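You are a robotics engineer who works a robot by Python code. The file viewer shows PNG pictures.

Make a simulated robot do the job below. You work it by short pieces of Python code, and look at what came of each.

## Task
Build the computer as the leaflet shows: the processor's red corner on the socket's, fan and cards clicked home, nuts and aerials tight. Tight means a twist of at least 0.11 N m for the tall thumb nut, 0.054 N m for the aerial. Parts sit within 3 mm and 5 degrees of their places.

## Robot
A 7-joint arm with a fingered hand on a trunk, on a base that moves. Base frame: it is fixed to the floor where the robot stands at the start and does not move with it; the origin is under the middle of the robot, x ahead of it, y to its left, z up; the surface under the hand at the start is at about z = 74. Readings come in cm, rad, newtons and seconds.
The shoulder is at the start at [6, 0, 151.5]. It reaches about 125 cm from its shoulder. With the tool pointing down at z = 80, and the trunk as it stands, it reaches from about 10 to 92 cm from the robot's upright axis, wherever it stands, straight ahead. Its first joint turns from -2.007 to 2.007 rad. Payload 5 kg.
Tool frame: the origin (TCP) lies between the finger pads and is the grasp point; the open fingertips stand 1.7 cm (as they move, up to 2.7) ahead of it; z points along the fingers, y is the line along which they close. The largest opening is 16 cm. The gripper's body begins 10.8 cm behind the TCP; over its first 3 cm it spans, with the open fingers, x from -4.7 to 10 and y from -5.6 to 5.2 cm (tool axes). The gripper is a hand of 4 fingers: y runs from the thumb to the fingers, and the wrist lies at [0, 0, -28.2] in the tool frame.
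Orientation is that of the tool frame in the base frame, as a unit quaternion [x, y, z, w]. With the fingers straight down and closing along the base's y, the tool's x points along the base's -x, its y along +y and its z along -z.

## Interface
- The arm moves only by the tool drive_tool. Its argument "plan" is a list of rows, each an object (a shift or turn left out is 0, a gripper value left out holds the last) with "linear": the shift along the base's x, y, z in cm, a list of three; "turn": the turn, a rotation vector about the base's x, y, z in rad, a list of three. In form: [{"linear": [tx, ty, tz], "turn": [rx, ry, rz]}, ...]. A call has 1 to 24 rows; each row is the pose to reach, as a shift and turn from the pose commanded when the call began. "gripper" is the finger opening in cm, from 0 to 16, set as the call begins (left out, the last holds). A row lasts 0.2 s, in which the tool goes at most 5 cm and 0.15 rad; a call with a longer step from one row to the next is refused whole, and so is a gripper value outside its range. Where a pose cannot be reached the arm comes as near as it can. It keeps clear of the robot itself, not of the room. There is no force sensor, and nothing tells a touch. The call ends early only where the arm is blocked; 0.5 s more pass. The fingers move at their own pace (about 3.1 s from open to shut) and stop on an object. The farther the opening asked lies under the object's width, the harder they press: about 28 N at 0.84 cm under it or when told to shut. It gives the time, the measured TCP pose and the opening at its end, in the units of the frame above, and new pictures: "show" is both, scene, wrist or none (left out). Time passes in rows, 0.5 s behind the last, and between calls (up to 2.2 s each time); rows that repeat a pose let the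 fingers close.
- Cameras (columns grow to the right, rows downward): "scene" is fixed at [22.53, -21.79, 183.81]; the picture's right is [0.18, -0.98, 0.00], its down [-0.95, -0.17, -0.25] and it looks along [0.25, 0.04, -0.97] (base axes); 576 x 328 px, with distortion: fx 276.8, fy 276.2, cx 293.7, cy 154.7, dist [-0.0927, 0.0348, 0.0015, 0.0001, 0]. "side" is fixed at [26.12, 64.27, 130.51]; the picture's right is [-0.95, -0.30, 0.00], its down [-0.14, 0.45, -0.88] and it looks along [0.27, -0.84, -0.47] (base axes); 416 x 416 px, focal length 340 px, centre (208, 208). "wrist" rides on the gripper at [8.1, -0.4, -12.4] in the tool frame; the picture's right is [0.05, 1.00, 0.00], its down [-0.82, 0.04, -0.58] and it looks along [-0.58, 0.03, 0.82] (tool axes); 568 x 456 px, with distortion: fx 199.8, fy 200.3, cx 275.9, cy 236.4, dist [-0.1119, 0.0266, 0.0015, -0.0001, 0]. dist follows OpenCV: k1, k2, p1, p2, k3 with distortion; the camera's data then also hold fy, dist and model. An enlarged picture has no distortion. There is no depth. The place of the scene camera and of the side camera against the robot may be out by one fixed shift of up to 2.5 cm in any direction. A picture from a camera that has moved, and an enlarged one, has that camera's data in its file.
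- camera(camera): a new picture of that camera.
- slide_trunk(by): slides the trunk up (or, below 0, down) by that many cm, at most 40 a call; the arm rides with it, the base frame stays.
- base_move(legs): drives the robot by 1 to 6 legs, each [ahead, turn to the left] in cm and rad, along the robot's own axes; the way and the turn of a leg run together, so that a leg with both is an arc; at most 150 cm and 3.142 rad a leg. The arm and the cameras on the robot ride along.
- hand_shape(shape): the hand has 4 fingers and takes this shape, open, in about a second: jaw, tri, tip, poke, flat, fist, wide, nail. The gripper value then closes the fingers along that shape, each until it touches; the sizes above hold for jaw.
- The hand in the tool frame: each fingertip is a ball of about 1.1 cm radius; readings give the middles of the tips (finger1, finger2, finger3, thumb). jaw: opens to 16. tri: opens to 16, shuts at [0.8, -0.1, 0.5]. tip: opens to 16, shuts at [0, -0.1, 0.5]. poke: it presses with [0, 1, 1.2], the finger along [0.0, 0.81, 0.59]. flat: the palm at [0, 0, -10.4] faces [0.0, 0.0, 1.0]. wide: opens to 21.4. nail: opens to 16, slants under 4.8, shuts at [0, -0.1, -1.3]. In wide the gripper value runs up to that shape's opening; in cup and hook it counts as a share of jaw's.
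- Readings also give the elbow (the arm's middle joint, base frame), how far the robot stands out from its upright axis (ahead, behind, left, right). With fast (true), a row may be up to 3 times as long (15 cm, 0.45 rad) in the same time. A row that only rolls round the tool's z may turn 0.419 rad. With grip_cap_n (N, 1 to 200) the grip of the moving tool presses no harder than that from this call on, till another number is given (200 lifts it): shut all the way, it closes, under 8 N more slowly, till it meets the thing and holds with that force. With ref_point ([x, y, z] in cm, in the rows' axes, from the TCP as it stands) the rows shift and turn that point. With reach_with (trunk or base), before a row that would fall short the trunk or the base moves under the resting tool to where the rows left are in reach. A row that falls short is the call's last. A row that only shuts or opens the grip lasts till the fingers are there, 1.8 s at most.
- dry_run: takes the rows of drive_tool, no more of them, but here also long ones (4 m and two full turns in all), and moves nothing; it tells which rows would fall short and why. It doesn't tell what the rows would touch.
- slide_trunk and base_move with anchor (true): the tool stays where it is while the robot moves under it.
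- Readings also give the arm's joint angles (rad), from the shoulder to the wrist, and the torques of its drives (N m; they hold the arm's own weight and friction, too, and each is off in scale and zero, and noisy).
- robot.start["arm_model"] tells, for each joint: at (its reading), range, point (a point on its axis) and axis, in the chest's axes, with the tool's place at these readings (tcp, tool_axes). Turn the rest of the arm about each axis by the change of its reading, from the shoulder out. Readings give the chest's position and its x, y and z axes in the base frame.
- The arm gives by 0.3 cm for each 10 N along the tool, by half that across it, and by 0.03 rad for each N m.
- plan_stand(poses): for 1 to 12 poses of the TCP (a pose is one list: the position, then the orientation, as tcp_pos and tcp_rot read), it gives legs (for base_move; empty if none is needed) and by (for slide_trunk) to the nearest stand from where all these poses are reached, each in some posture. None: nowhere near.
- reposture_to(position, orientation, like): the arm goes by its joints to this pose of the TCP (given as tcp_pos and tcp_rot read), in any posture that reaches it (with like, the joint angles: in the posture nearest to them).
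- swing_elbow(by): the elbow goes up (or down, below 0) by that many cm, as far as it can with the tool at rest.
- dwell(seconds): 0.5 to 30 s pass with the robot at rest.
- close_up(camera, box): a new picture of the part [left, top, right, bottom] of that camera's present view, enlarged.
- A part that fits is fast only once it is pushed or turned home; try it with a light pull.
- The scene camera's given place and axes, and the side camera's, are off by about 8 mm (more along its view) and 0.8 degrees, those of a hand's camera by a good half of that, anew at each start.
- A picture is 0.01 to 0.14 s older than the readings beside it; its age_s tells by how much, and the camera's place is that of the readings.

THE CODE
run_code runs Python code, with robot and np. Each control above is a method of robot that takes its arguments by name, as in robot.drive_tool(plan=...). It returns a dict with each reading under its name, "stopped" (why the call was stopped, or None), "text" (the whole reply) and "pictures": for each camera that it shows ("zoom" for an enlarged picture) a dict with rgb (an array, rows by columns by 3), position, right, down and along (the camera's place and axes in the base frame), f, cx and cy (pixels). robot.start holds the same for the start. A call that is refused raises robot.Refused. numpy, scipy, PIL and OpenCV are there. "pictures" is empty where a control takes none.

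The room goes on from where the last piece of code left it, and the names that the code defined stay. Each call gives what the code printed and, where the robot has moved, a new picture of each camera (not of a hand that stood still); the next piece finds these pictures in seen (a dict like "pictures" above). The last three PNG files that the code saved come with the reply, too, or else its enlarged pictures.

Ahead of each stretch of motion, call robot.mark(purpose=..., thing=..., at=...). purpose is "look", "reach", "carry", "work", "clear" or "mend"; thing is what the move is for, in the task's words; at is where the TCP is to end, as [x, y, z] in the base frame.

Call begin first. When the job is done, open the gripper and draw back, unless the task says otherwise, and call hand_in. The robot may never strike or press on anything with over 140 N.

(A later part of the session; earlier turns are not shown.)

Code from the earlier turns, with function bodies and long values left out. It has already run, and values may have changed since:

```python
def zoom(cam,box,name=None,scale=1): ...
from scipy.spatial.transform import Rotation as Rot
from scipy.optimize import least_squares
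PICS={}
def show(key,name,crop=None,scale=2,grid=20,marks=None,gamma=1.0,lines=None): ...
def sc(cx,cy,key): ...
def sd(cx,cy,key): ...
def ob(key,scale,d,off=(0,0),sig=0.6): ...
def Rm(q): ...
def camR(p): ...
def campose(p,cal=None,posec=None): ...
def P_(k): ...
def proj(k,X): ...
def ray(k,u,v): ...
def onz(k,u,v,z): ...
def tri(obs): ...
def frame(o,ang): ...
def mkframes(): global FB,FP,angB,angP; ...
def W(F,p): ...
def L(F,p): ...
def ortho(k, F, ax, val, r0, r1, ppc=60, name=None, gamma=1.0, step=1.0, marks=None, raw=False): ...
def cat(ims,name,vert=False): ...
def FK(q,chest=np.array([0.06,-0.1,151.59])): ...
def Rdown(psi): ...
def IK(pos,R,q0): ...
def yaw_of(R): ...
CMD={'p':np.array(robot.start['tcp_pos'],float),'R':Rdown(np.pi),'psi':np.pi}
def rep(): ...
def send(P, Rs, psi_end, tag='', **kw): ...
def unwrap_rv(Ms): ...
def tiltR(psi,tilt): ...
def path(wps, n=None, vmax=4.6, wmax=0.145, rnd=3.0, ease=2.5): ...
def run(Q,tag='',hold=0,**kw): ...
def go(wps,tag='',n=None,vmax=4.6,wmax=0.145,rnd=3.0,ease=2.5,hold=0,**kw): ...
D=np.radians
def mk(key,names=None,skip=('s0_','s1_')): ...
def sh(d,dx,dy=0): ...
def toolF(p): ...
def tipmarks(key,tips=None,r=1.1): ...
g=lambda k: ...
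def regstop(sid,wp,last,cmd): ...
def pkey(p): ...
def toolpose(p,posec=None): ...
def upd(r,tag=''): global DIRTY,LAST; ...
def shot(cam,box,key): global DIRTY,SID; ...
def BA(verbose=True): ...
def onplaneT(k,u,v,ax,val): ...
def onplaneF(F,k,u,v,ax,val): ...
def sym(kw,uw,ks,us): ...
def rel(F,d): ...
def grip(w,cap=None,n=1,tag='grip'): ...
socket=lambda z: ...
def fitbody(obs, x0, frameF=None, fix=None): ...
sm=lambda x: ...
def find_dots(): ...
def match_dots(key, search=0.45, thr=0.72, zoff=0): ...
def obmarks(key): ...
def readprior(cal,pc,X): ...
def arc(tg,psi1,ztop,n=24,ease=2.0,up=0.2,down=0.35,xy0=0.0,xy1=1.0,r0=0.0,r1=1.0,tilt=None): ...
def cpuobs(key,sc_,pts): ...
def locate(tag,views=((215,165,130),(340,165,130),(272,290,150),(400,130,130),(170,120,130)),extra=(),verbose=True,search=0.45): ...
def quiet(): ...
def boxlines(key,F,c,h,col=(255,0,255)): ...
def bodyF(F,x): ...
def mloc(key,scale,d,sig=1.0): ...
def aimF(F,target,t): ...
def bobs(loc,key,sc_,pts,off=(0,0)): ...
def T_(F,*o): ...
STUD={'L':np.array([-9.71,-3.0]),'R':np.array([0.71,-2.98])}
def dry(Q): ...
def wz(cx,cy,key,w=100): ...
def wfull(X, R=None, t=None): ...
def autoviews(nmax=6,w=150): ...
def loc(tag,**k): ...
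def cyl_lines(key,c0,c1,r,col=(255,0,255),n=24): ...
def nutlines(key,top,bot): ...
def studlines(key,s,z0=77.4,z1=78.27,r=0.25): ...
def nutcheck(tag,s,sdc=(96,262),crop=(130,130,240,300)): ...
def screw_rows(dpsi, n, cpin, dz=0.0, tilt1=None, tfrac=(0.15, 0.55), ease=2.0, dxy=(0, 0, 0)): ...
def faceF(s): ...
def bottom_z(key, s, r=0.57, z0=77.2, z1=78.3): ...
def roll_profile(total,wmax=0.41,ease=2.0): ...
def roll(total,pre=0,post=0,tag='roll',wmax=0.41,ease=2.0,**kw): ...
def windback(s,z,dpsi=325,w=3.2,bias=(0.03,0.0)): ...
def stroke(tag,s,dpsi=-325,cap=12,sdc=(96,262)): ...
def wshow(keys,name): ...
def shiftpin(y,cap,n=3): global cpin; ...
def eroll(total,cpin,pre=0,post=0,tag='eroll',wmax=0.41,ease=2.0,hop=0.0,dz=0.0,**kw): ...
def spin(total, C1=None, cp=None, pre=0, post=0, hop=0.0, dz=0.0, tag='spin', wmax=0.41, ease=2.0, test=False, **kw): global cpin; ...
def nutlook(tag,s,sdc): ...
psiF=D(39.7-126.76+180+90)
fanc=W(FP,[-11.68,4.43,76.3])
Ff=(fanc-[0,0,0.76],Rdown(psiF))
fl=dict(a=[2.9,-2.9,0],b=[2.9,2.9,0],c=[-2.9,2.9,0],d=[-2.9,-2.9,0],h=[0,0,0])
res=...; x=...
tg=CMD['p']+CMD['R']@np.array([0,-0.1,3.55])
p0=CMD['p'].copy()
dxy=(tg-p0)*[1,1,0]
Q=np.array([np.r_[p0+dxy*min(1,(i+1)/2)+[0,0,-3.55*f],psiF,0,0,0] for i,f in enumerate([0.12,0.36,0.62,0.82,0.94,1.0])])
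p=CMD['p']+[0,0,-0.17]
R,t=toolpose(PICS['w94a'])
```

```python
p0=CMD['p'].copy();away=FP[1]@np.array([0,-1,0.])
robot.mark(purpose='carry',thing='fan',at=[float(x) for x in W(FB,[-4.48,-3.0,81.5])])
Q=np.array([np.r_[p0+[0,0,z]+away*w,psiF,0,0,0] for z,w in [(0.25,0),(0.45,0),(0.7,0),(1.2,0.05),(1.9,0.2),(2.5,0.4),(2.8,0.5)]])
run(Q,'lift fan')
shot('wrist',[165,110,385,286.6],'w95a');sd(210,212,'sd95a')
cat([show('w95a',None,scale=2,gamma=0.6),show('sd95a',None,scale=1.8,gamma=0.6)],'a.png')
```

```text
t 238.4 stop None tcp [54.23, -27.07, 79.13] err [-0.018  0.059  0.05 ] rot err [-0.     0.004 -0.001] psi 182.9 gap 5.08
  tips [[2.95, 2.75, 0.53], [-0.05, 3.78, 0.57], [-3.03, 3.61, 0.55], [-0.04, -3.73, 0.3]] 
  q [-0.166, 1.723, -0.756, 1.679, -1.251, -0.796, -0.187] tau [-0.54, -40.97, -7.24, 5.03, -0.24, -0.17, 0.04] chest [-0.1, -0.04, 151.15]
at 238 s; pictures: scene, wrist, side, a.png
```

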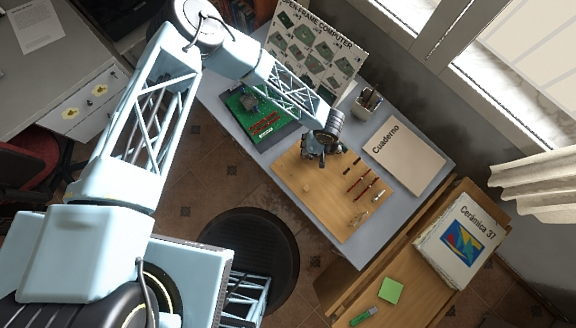

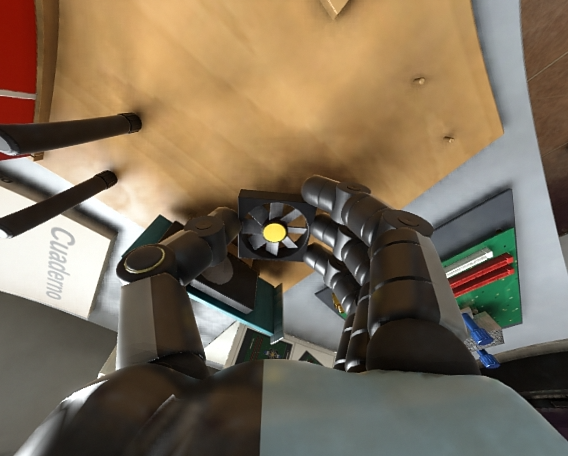

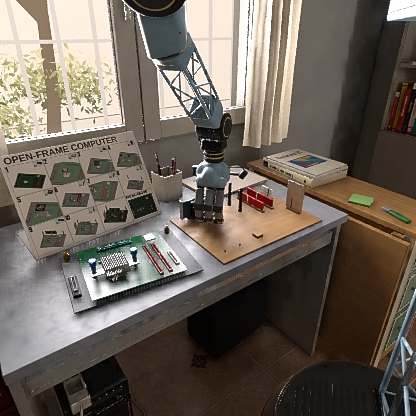

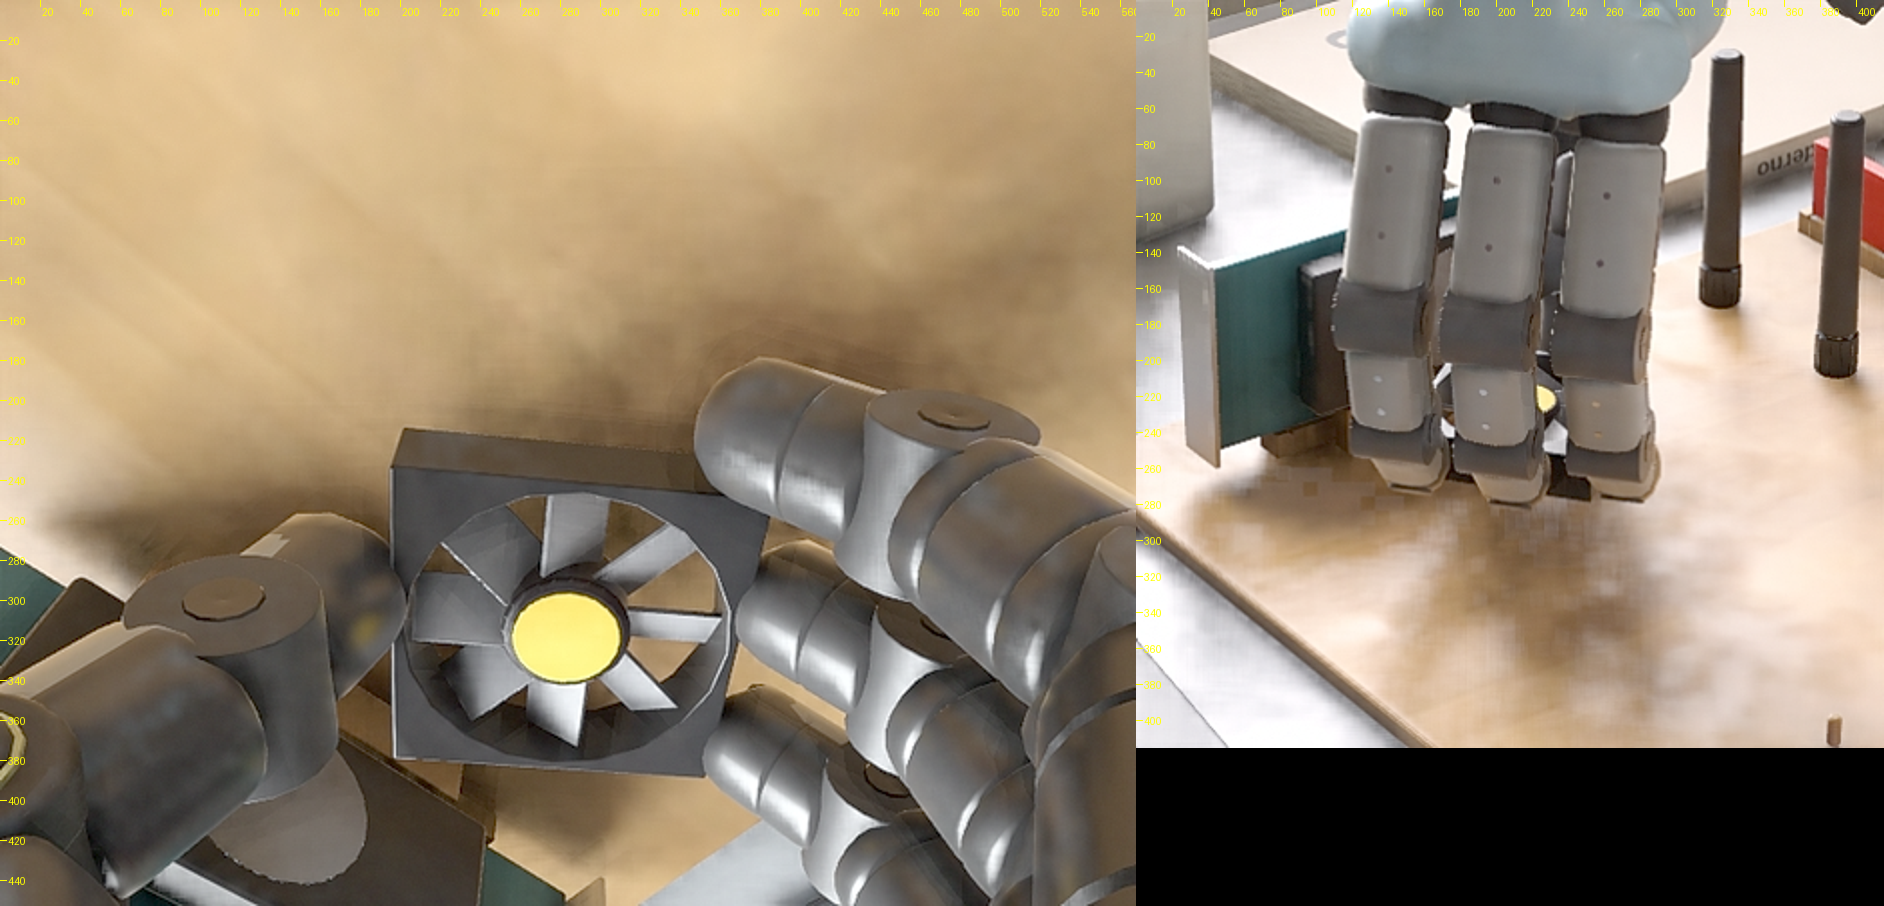

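```python
hw=2.885
fl=dict(a=[hw,-hw,0],b=[hw,hw,0],c=[-hw,hw,0],d=[-hw,-hw,0],h=[0,0,0],a2=[hw,-hw,1.52])
xf,res=fitbody(bobs(fl,'w95a',2,dict(a=(391,467),c=(704,777),d=(393,758),h=(566,638),a2=(404,428))),[-0.8,0,0.4,0,0,0],fix=[1,1,0.3,0.05,0.05,1]);print(xf,res)
Fb=bodyF(toolpose(PICS['w95a']),xf)
cat([show('w95a',None,scale=2,gamma=0.6,lines=boxlines('w95a',Fb,[0,0,0.76],[hw,hw,0.76])),show('sd95a',None,crop=(100,150,320,320),scale=3.5,gamma=0.6,lines=boxlines('sd95a',Fb,[0,0,0.76],[hw,hw,0.76]))],'a.png')
```

```text
[-0.801  0.082  0.494  0.021 -0.01   0.047] [ 0.038 -0.328 -0.16  -0.136  0.541  0.024 -0.23   0.785 -0.163 -0.282 -0.001  0.082  0.313  0.415 -0.203  0.047]
Traceback (most recent call last):
  File "code95", line 5, in <module>
    cat([show('w95a',None,scale=2,gamma=0.6,lines=boxlines('w95a',Fb,[0,0,0.76],[hw,hw,0.76])),show('sd95a',None,crop=(100,150,320,320),scale=3.5,gamma=0.6,lines=boxlines('sd95a',Fb,[0,0,0.76],[hw,hw,0.76]))],'a.png')
         ~~~~^^^^^^^^^^^^^^^^^^^^^^^^^^^^^^^^^^^^^^^^^^^^^^^^^^^^^^^^^^^^^^^^^^^^^^^^^^^^^^^^^
  File "code6", line 32, in show
    d.line([((a_[0]-x0)*scale,(a_[1]-y0)*scale),((b_[0]-x0)*scale,(b_[1]-y0)*scale)],fill=c[0] if c else (255,0,255))
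    ~~~~~~^^^^^^^^^^^^^^^^^^^^^^^^^^^^^^^^^^^^^^^^^^^^^^^^^^^^^^^^^^^^^^^^^^^^^^^^^^^^^^^^^^^^^^^^^^^^^^^^^^^^^^^^^^^
ValueError: incorrect coordinate type
at 238 s; pictures: none, as the robot has not moved
```

```python
Fb=bodyF(toolF('w95a'),xf)
cat([show('w95a',None,scale=2,gamma=0.6,lines=boxlines('w95a',Fb,[0,0,0.76],[hw,hw,0.76])),show('sd95a',None,crop=(100,150,320,320),scale=3.5,gamma=0.6,lines=boxlines('sd95a',Fb,[0,0,0.76],[hw,hw,0.76]))],'a.png')
def solve_pose(x,F,pos,yaw):
    # tool pose that puts body (pose x in tool; z down) level at F-point pos with its x axis at base angle yaw
    Rb=Rdown(yaw);Rt=Rb@Rot.from_rotvec(x[3:]).as_matrix().T;p=W(F,pos)-Rt@x[:3]
    def res(y): return Rot.from_matrix(tiltR(y[0],[y[1],y[2],0])@Rt.T).as_rotvec()
    y=least_squares(res,[yaw,0,0]).x
    return p,y[0],np.array([y[1],y[2],0])
print(solve_pose(xf,FB,[-4.48,-3.0,81.08],D(226.3)))
# heatsink corners from the fixed cameras and the last wrist views
cat([ortho('sc92a',FB,2,79.56,(-9,0),(-7,1),90,gamma=0.7,marks=[(-4.48+i*2.875,-3+j*2.9) for i in(-1,1) for j in(-1,1)]),ortho('sd92c',FB,2,79.56,(-9,0),(-7,1),90,marks=[(-4.48+i*2.875,-3+j*2.9) for i in(-1,1) for j in(-1,1)])],'b.png')
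```

```text
(array([70.128,  4.391, 81.58 ]), np.float64(3.9971182957505493), array([-0.021,  0.01 ,  0.   ]))
at 238 s; pictures: a.png, b.png
```

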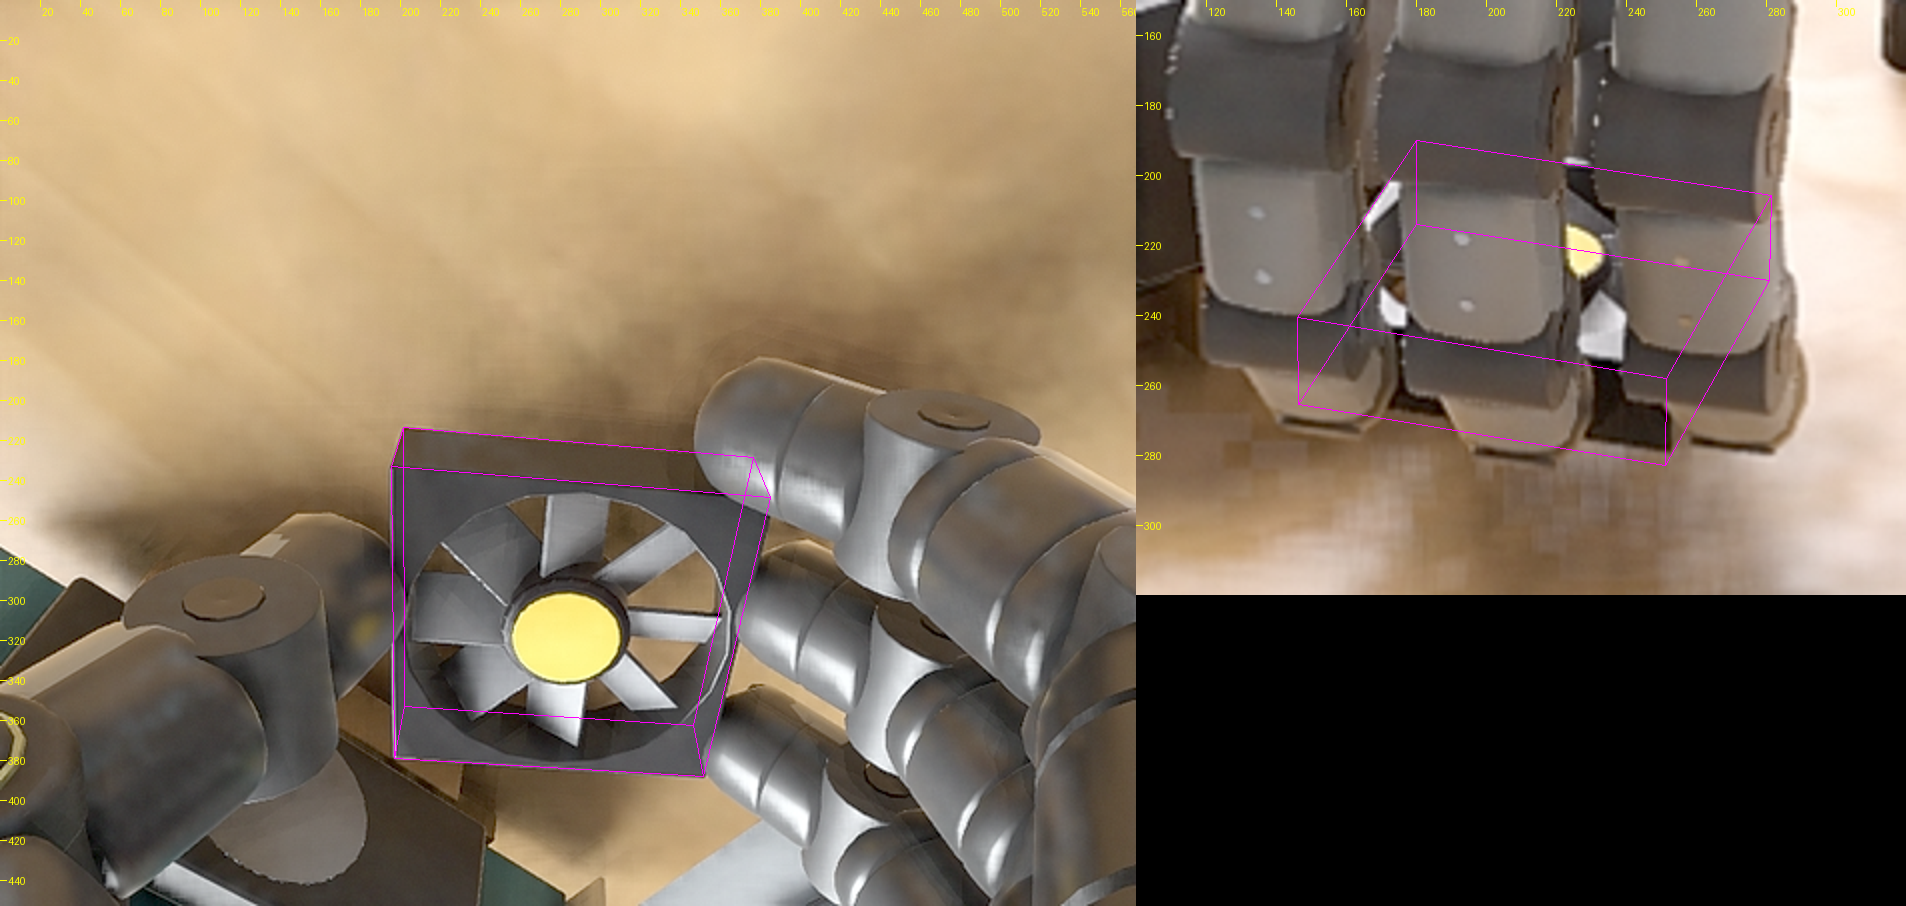

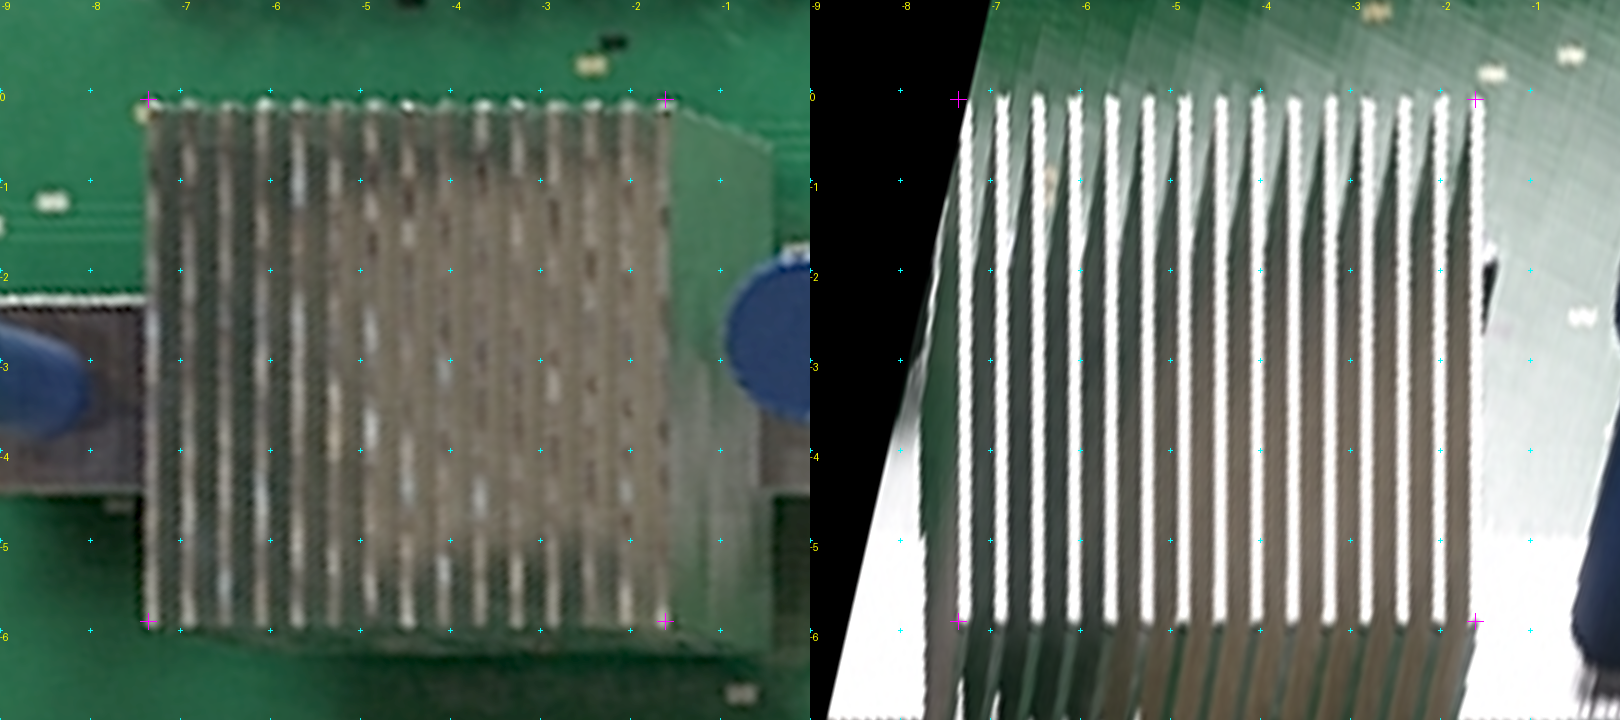

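```python
pf,psf,tf=solve_pose(xf,FB,[-4.47,-3.0,81.08],D(226.3))
tg=pf+[0,0,0.9]
robot.mark(purpose='carry',thing='fan',at=[float(x) for x in pf])
Q=arc(tg,psf,85.3,n=20,up=0.3,down=0.22,xy0=0.03,xy1=0.86,r0=0.1,r1=0.8,tilt=tf)
print(np.round(np.c_[L(FB,Q[:,:3]),np.degrees(Q[:,3])],1))
if dry(Q):
    run(Q,'carry fan')
    R,t=loc('w96')
    shot('wrist',[165,110,385,286.6],'w96a');sd(115,258,'sd96a')
    Fb=bodyF(toolF('w96a'),xf);print(L(FB,Fb[0]))
    cat([show('w96a',None,scale=2,gamma=0.6,lines=boxlines('w96a',Fb,[0,0,0.76],[hw,hw,0.76])),show('sd96a',None,crop=(100,130,330,330),scale=3.5,gamma=0.6,lines=boxlines('sd96a',Fb,[0,0,0.76],[hw,hw,0.76]))],'a.png')
```

```text
arc max step 3.34 cm 0.060 rad
[[ 30.1   7.4  79.2 182.9]
 [ 29.7   7.3  80.1 182.9]
 [ 28.7   7.   81.6 185. ]
 [ 27.    6.5  83.2 188.5]
 [ 24.8   5.8  84.6 191.9]
 [ 22.2   5.   85.3 195.4]
 [ 19.3   4.2  85.3 198.9]
 [ 16.2   3.2  85.3 202.3]
 [ 13.1   2.2  85.3 205.8]
 [  9.9   1.3  85.3 209.3]
 [  6.8   0.3  85.3 212.7]
 [  3.9  -0.6  85.3 216.2]
 [  1.3  -1.3  85.3 219.7]
 [ -0.8  -2.   85.3 223.1]
 [ -2.4  -2.5  85.3 226.6]
 [ -3.4  -2.8  85.1 229. ]
 [ -3.7  -2.9  84.3 229. ]
 [ -3.7  -2.9  83.3 229. ]
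 [ -3.7  -2.9  82.6 229. ]
 [ -3.7  -2.9  82.5 229. ]]
every row is in reach
t 242.9 stop None tcp [70.24, 4.13, 82.6] err [ 0.119 -0.254  0.12 ] rot err [ 0.005  0.001 -0.004] psi 229.0 gap 5.03
  tips [[2.97, 2.85, 0.57], [-0.05, 3.78, 0.57], [-3.03, 3.61, 0.55], [-0.04, -3.73, 0.3]] 
  q [-0.614, 1.646, -0.754, 1.485, -1.569, -0.773, -0.182] tau [-1.81, -47.13, -6.53, 1.84, 0.1, -0.05, -0.13] chest [-0.05, 0.1, 151.52]
locate 51 dots rms 1.09 B: [-3.51  -2.692 82.549] true-cmd [0.169 0.178 0.07 ] rot(B axes, mrad) [-2.2 -0.2 -4.8] corr [ 0.072 -0.033 -0.069 -0.001  0.     0.001]
[-4.302 -2.819 82.05 ]
at 243 s; pictures: scene, wrist, side, a.png
```

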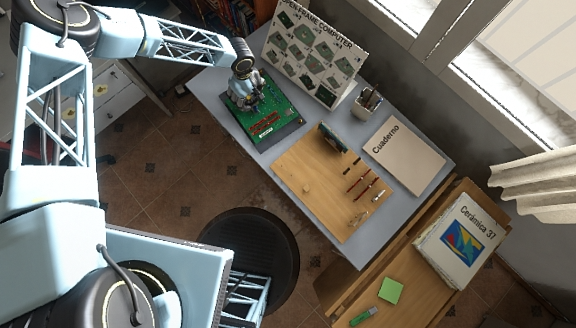

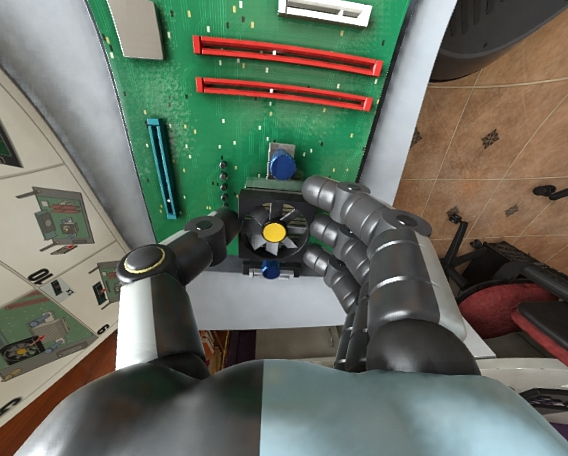

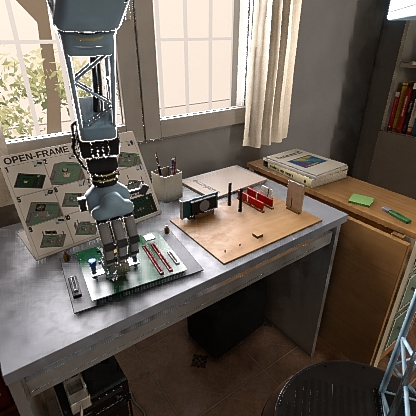

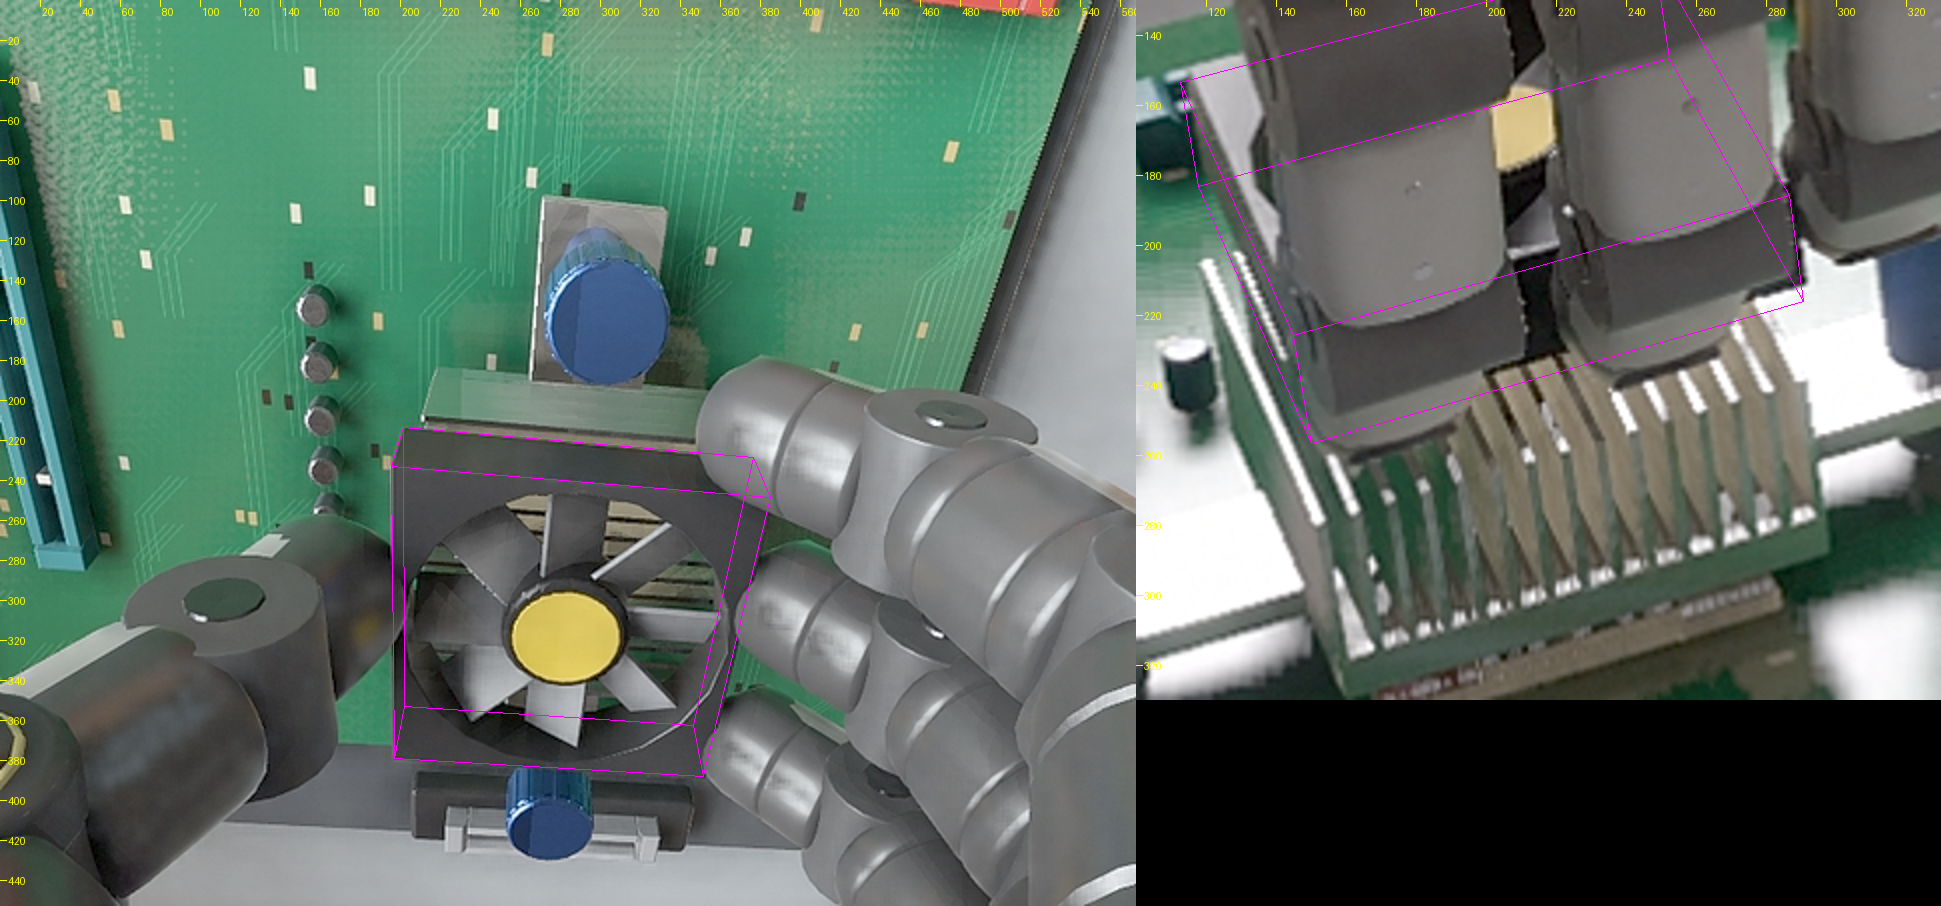

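```python
fl['b2']=[hw,hw,1.52]
obs=bobs(fl,'w96a',2,dict(a=(391,467),c=(704,777),d=(393,758),h=(566,638),a2=(404,428)))+bobs(fl,'sd96a',1,dict(d=(113,153),b2=(291,211.5)))
xf,res=fitbody(obs,xf,fix=[1,1,0.3,0.05,0.05,1]);print(xf,res)
Fb=bodyF(toolF('w96a'),xf);print(L(FB,Fb[0]), Rot.from_matrix(Fb[1]@Rdown(D(226.3)).T).as_rotvec()@FB[1])
cat([show('w96a',None,crop=(150,170,420,420),scale=3,gamma=0.6,lines=boxlines('w96a',Fb,[0,0,0.76],[hw,hw,0.76])),show('sd96a',None,crop=(100,130,330,330),scale=3.5,gamma=0.6,lines=boxlines('sd96a',Fb,[0,0,0.76],[hw,hw,0.76]))],'a.png')
# free pictures of the slots from here
shot('wrist',[180,20,400,196.6],'w96b');shot('wrist',[240,0,400,128.4],'w96c');shot('wrist',[170,10,300,114.4],'w96d');shot('wrist',[110,100,280,236.5],'w96e')
```

```text
[-0.767  0.082  0.402  0.011  0.008  0.048] [-0.604  0.289  0.103  0.36   0.376 -0.484 -0.195  1.504 -0.286 -0.671  0.437 -0.064  0.816  1.042  0.034  0.    -0.305 -0.185  0.372  0.001]
[-4.269 -2.816 82.142] [-0.011 -0.019 -0.005]
at 243 s; pictures: a.png
```

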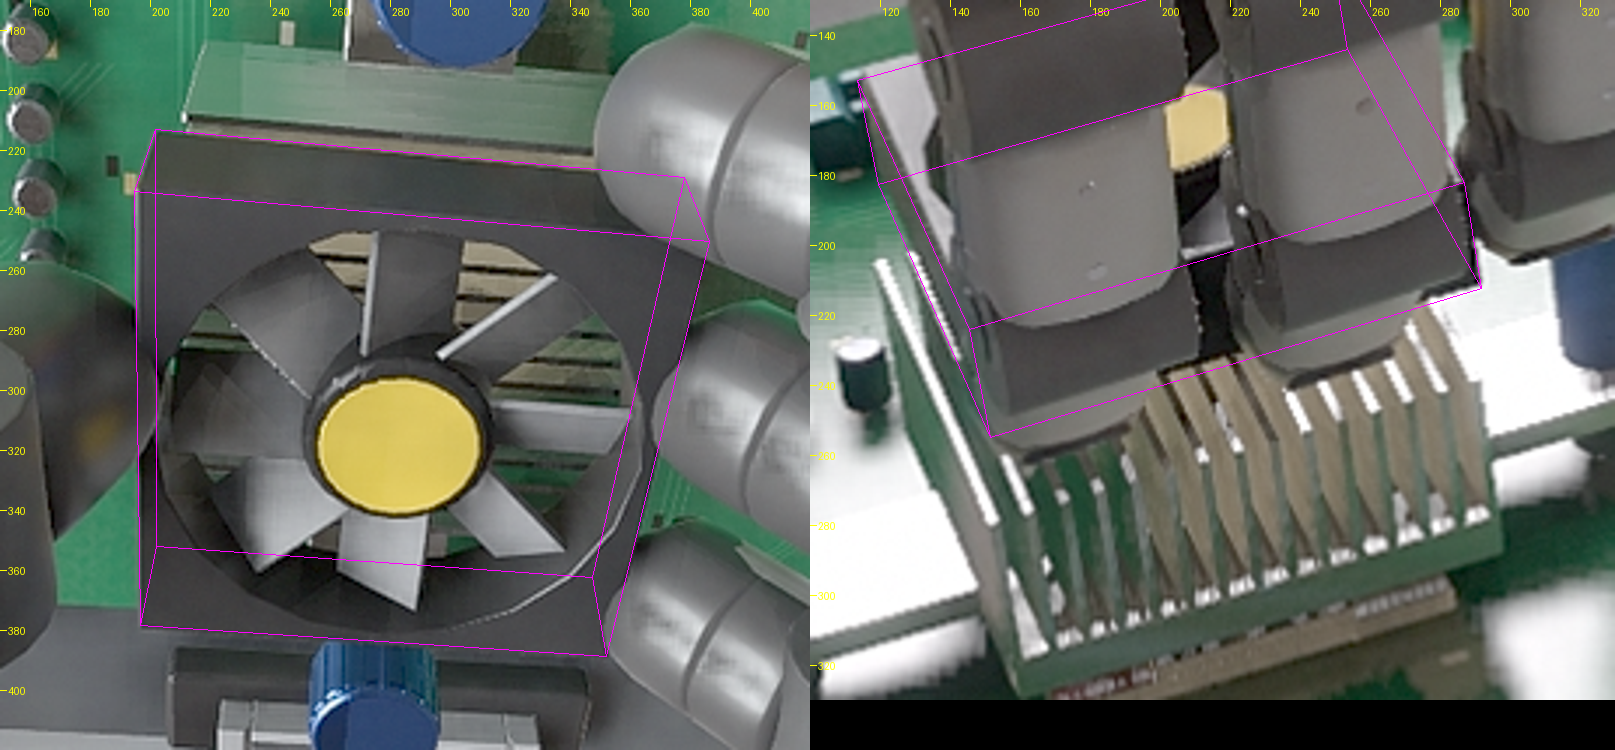

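```python
pf,psf,tf=solve_pose(xf,FB,[-4.47,-3.0,81.08],D(226.3));print(pf,np.degrees(psf),tf)
tg=pf+FB[1]@np.array([-0.12,-0.12,0.2])
Q=arc(tg,psf+0.003,CMD['p'][2],n=5,up=0.01,down=0.8,xy1=0.7,r1=0.7,tilt=tf)
run(Q,'fan near')
def fanlook(tag):
    R,t=loc('w'+tag)
    shot('wrist',[165,110,385,286.6],f'w{tag}a');sd(115,258,f'sd{tag}a')
    Fb=bodyF(toolF(f'w{tag}a'),xf);print('fan',L(FB,Fb[0]), Rot.from_matrix(Fb[1]@Rdown(D(226.3)).T).as_rotvec()@FB[1])
    cat([show(f'w{tag}a',None,crop=(150,170,420,420),scale=3,gamma=0.6,lines=boxlines(f'w{tag}a',Fb,[0,0,0.76],[hw,hw,0.76])),show(f'sd{tag}a',None,crop=(100,130,330,330),scale=3.5,gamma=0.6,lines=boxlines(f'sd{tag}a',Fb,[0,0,0.76],[hw,hw,0.76]))],'a.png')
    return Fb
Fb=fanlook('97')
```

```text
[70.134  4.407 81.475] 229.04816184754176 [-0.011 -0.009  0.   ]
arc max step 0.35 cm 0.008 rad
t 244.0 stop None tcp [70.18, 4.47, 81.79] err [ 0.05  -0.106  0.115] rot err [ 0.    -0.001 -0.001] psi 229.2 gap 5.03
  tips [[2.97, 2.85, 0.57], [-0.05, 3.78, 0.57], [-3.03, 3.61, 0.55], [-0.04, -3.73, 0.3]] 
  q [-0.614, 1.651, -0.738, 1.487, -1.532, -0.749, -0.215] tau [-1.24, -46.55, -5.46, 2.34, -0.04, -0.27, -0.15] chest [-0.04, 0.09, 151.52]
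locate 39 dots rms 1.32 B: [-3.713 -2.993 81.725] true-cmd [0.112 0.004 0.05 ] rot(B axes, mrad) [ 1.7 -2.  -1.5] corr [-0.11  -0.031  0.019 -0.001  0.001  0.002]
fan [-4.477 -3.116 81.328] [ 0.002 -0.002  0.002]
at 244 s; pictures: scene, wrist, side, a.png
```

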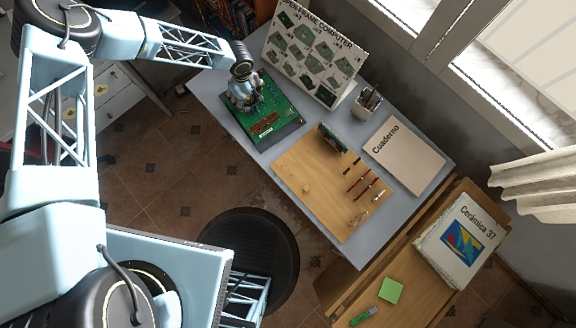

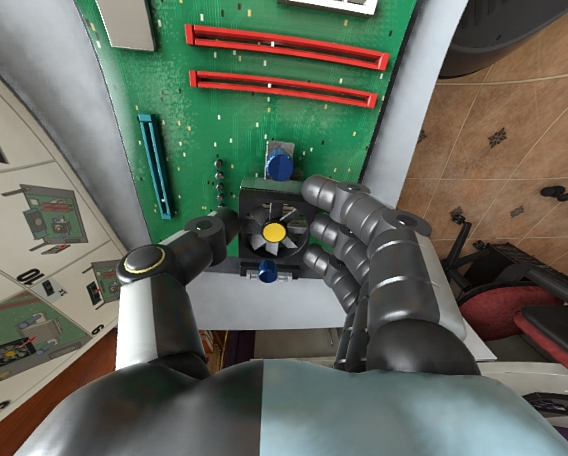

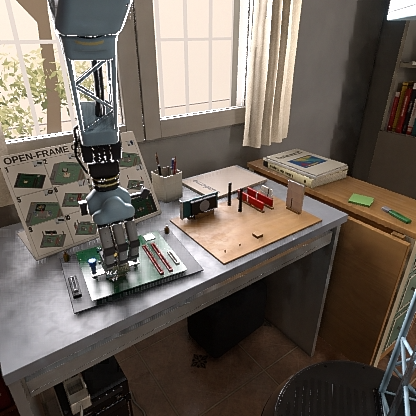

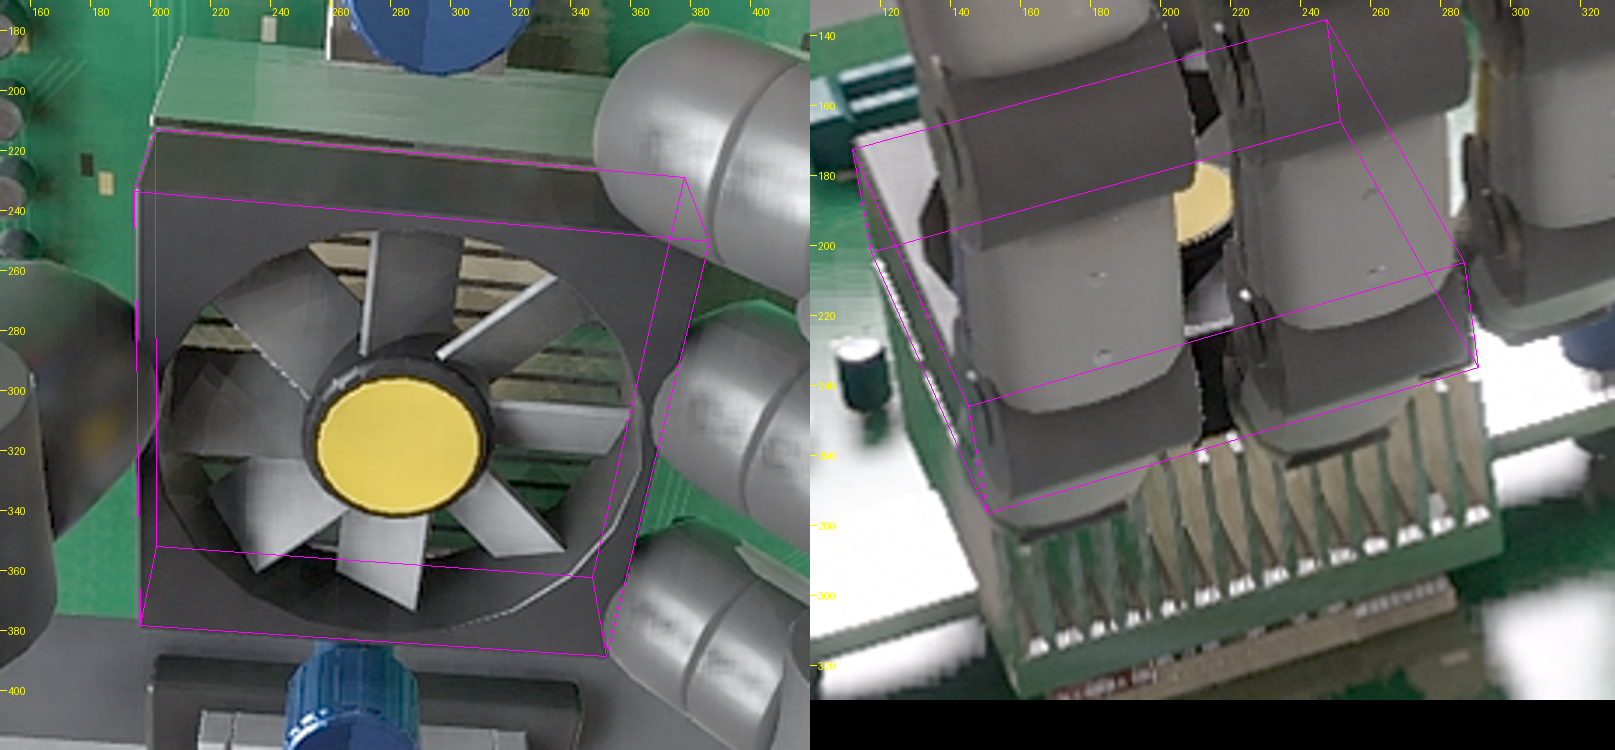

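```python
p0=CMD['p'].copy();dv=FB[1]@np.array([0,0.08,0])
robot.mark(purpose='work',thing='fan',at=[float(x) for x in p0+dv+[0,0,-0.9]])
Q=np.array([np.r_[p0+dv+[0,0,-z],CMD['psi'],CMD['tilt']] for z in (0.08,0.2,0.35,0.55,0.75,0.9)])
run(Q,'press fan')
Fb=fanlook('98')
```

```text
t 245.5 stop None tcp [70.3, 4.57, 81.32] err [0.112 0.049 0.545] rot err [ 0.005 -0.001  0.001] psi 229.2 gap 5.07
  tips [[2.97, 2.85, 0.57], [-0.05, 3.78, 0.57], [-2.94, 3.7, 0.59], [0.03, -3.82, 0.32]] 
  q [-0.607, 1.66, -0.737, 1.475, -1.534, -0.749, -0.213] tau [-0.85, -40.48, -3.3, 2.73, 0.02, 0.18, -0.09] chest [-0.04, 0.16, 151.22]
locate 35 dots rms 1.20 B: [-3.72  -2.882 81.312] true-cmd [0.105 0.035 0.538] rot(B axes, mrad) [-0.   0.8 -0.9] corr [-0.077  0.034 -0.164 -0.001  0.     0.001]
fan [-4.485 -3.007 80.918] [-0.     0.001  0.002]
at 246 s; pictures: scene, wrist, side, a.png
```

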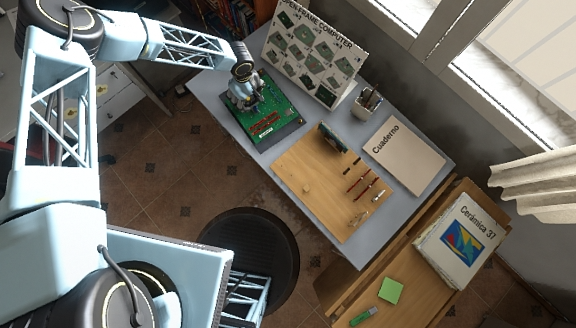

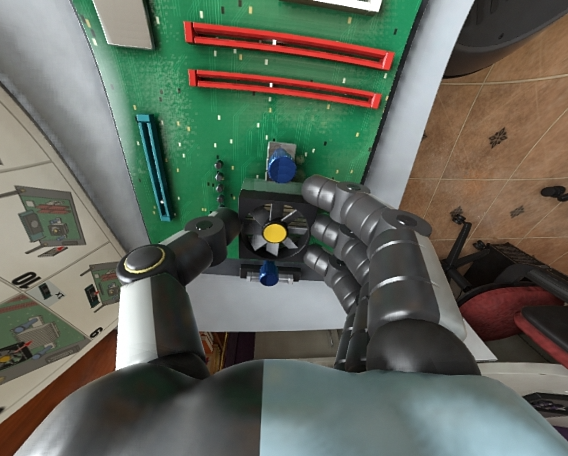

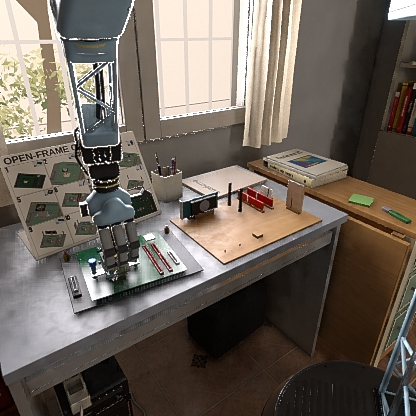

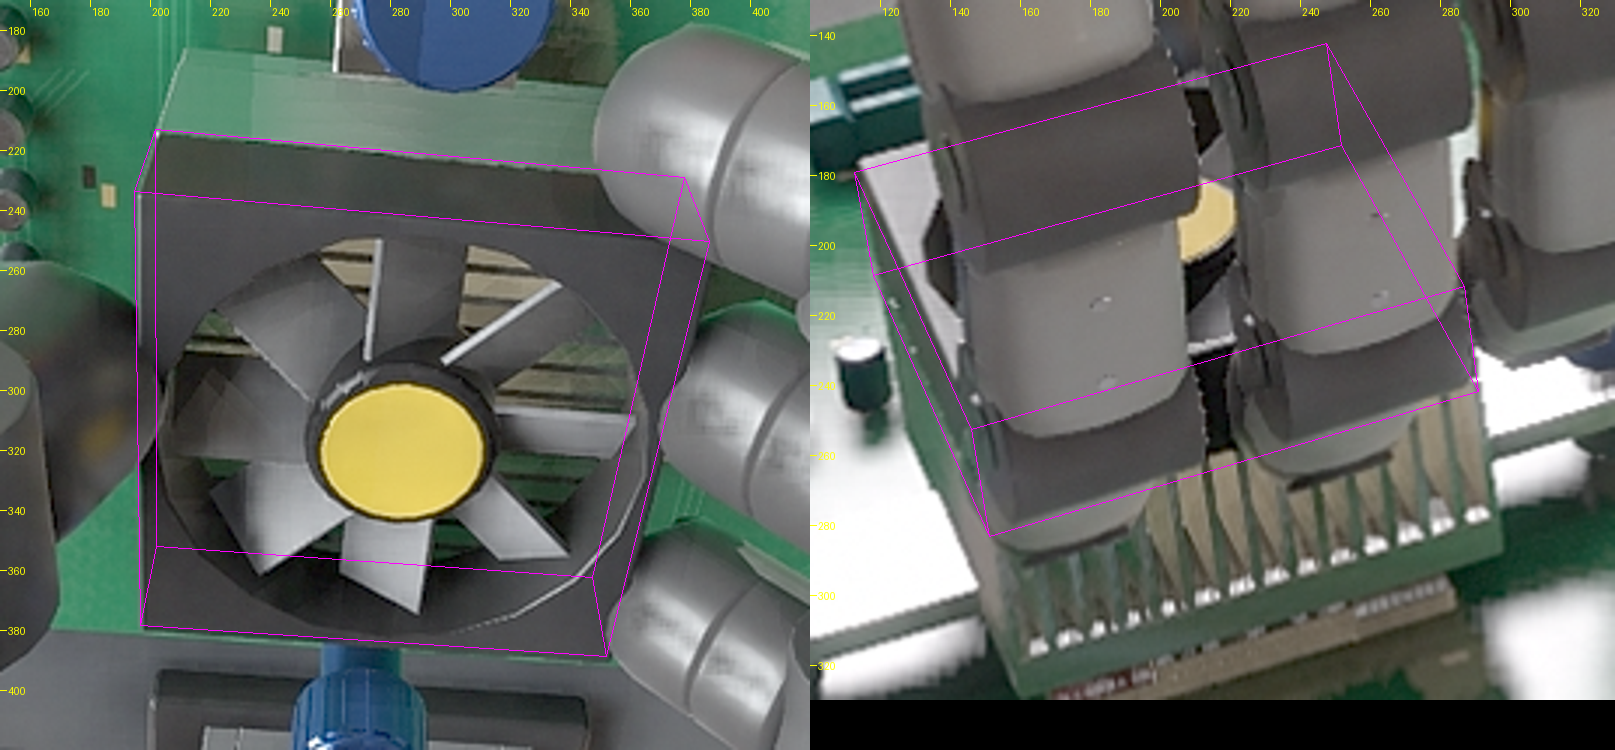

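```python
p1=CMD['p'].copy()
Q=np.array([np.r_[p1+[0,0,-z],CMD['psi'],CMD['tilt']] for z in (0.2,0.4)])
run(Q,'press fan')
Fb=fanlook('99')
```

```text
t 246.2 stop None tcp [70.37, 4.53, 81.2] err [0.182 0.009 0.825] rot err [ 0.006 -0.003 -0.001] psi 229.2 gap 5.12
  tips [[3.02, 2.79, 0.47], [-0.05, 3.78, 0.57], [-2.94, 3.7, 0.59], [-0.04, -3.68, 0.27]] 
  q [-0.606, 1.662, -0.735, 1.471, -1.532, -0.747, -0.216] tau [-0.2, -37.4, -0.9, 1.06, 0.15, 0.56, 0.01] chest [-0.09, 0.15, 151.22]
locate 38 dots rms 1.19 B: [-3.722 -2.839 81.235] true-cmd [0.103 0.078 0.86 ] rot(B axes, mrad) [-1.3  4.2 -0.6] corr [-0.021 -0.018 -0.118 -0.001 -0.    -0.   ]
fan [-4.488 -2.965 80.843] [-0.001  0.004  0.002]
at 246 s; pictures: scene, wrist, side, a.png
```

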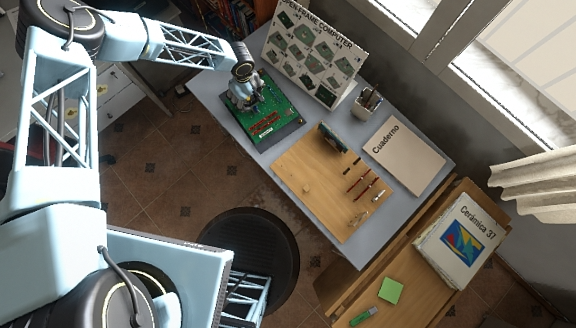

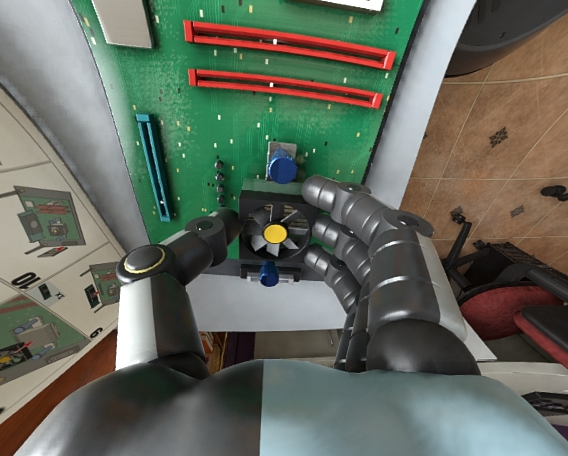

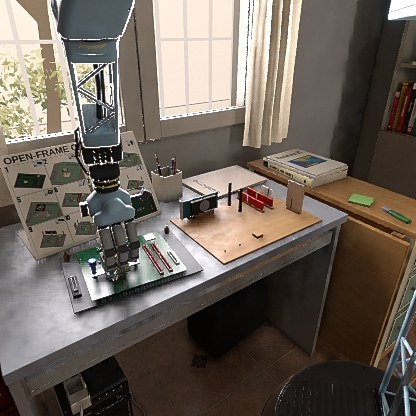

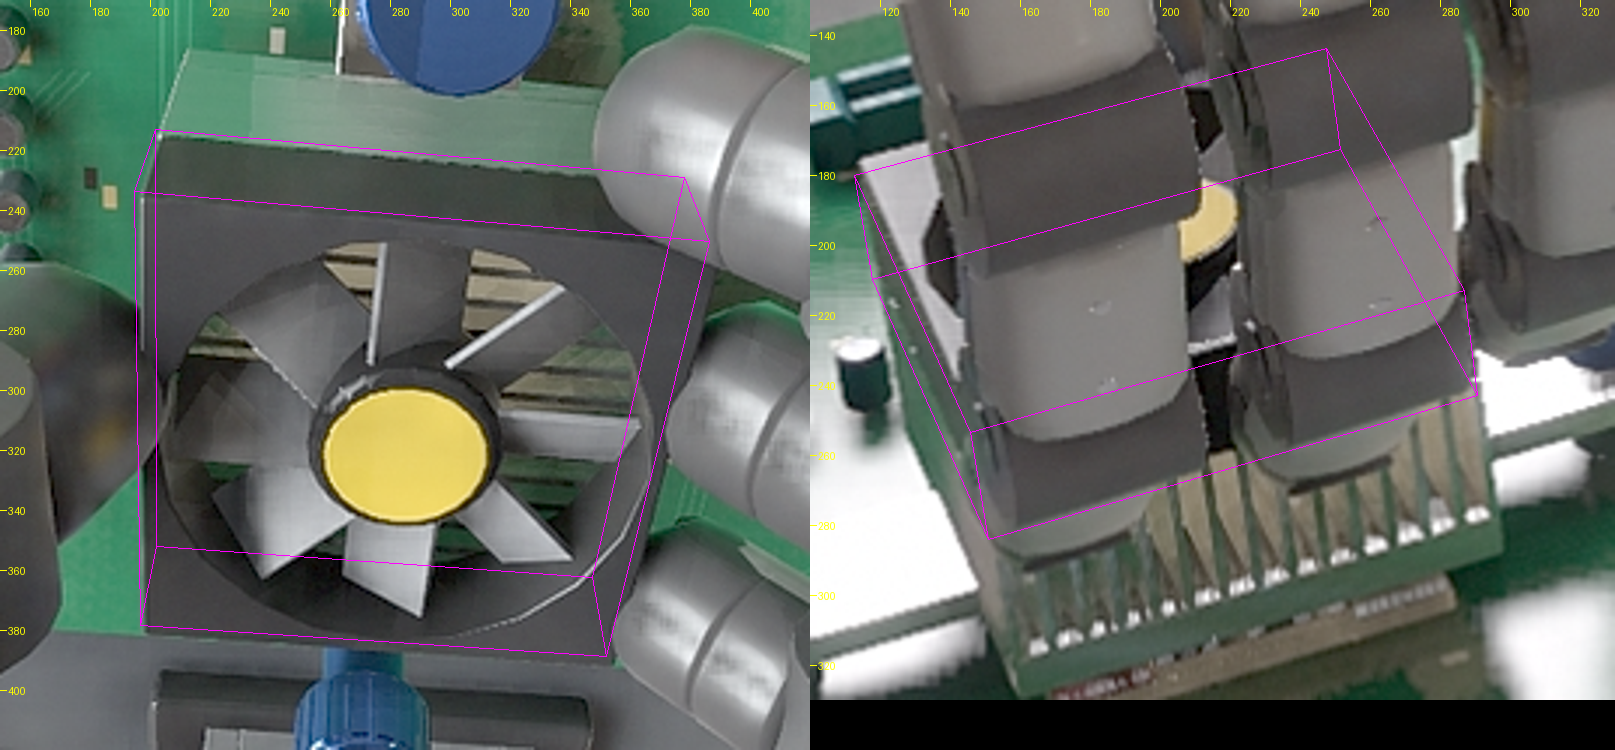

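```python
p1=CMD['p'].copy()
run(np.array([np.r_[p1[:2],z,CMD['psi'],CMD['tilt']] for z in (80.85,81.3)]),'unload')
run(np.array([np.r_[p1[:2],z,CMD['psi'],CMD['tilt']] for z in (81.35,81.45,81.65,81.85)]),'pull fan',gripper=0,grip_cap_n=3)
Fb=fanlook('100')
```

```text
t 246.9 stop None tcp [70.24, 4.46, 81.34] err [ 0.052 -0.061  0.04 ] rot err [ 0.002  0.    -0.001] psi 229.2 gap 5.05
  tips [[3.1, 2.58, 0.53], [-0.01, 3.85, 0.61], [-2.94, 3.7, 0.59], [-0.04, -3.68, 0.27]] 
  q [-0.607, 1.656, -0.737, 1.477, -1.536, -0.747, -0.216] tau [-0.97, -48.26, -7.16, 2.23, 0.21, 0.05, 0.04] chest [0.01, 0.07, 151.28]
t 248.1 stop None tcp [70.49, 4.58, 81.88] err [0.302 0.059 0.03 ] rot err [-0.002  0.    -0.001] psi 229.2 gap 5.11
  tips [[2.96, 2.86, 0.46], [-0.02, 3.93, 0.72], [-3.08, 3.68, 0.69], [-0.01, -3.82, 0.43]] 
  q [-0.611, 1.649, -0.74, 1.484, -1.539, -0.75, -0.211] tau [-2.25, -47.89, -7.41, 2.65, -0.19, -0.19, 0.08] chest [0.02, 0.07, 151.32]
locate 46 dots rms 1.23 B: [-3.869 -2.767 81.908] true-cmd [-0.044  0.15   0.058] rot(B axes, mrad) [ 1.  -1.6 -0.9] corr [-0.068 -0.118 -0.013 -0.001  0.001 -0.   ]
fan [-4.634 -2.891 81.512] [ 0.001 -0.002  0.002]
at 248 s; pictures: scene, wrist, side, a.png
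```

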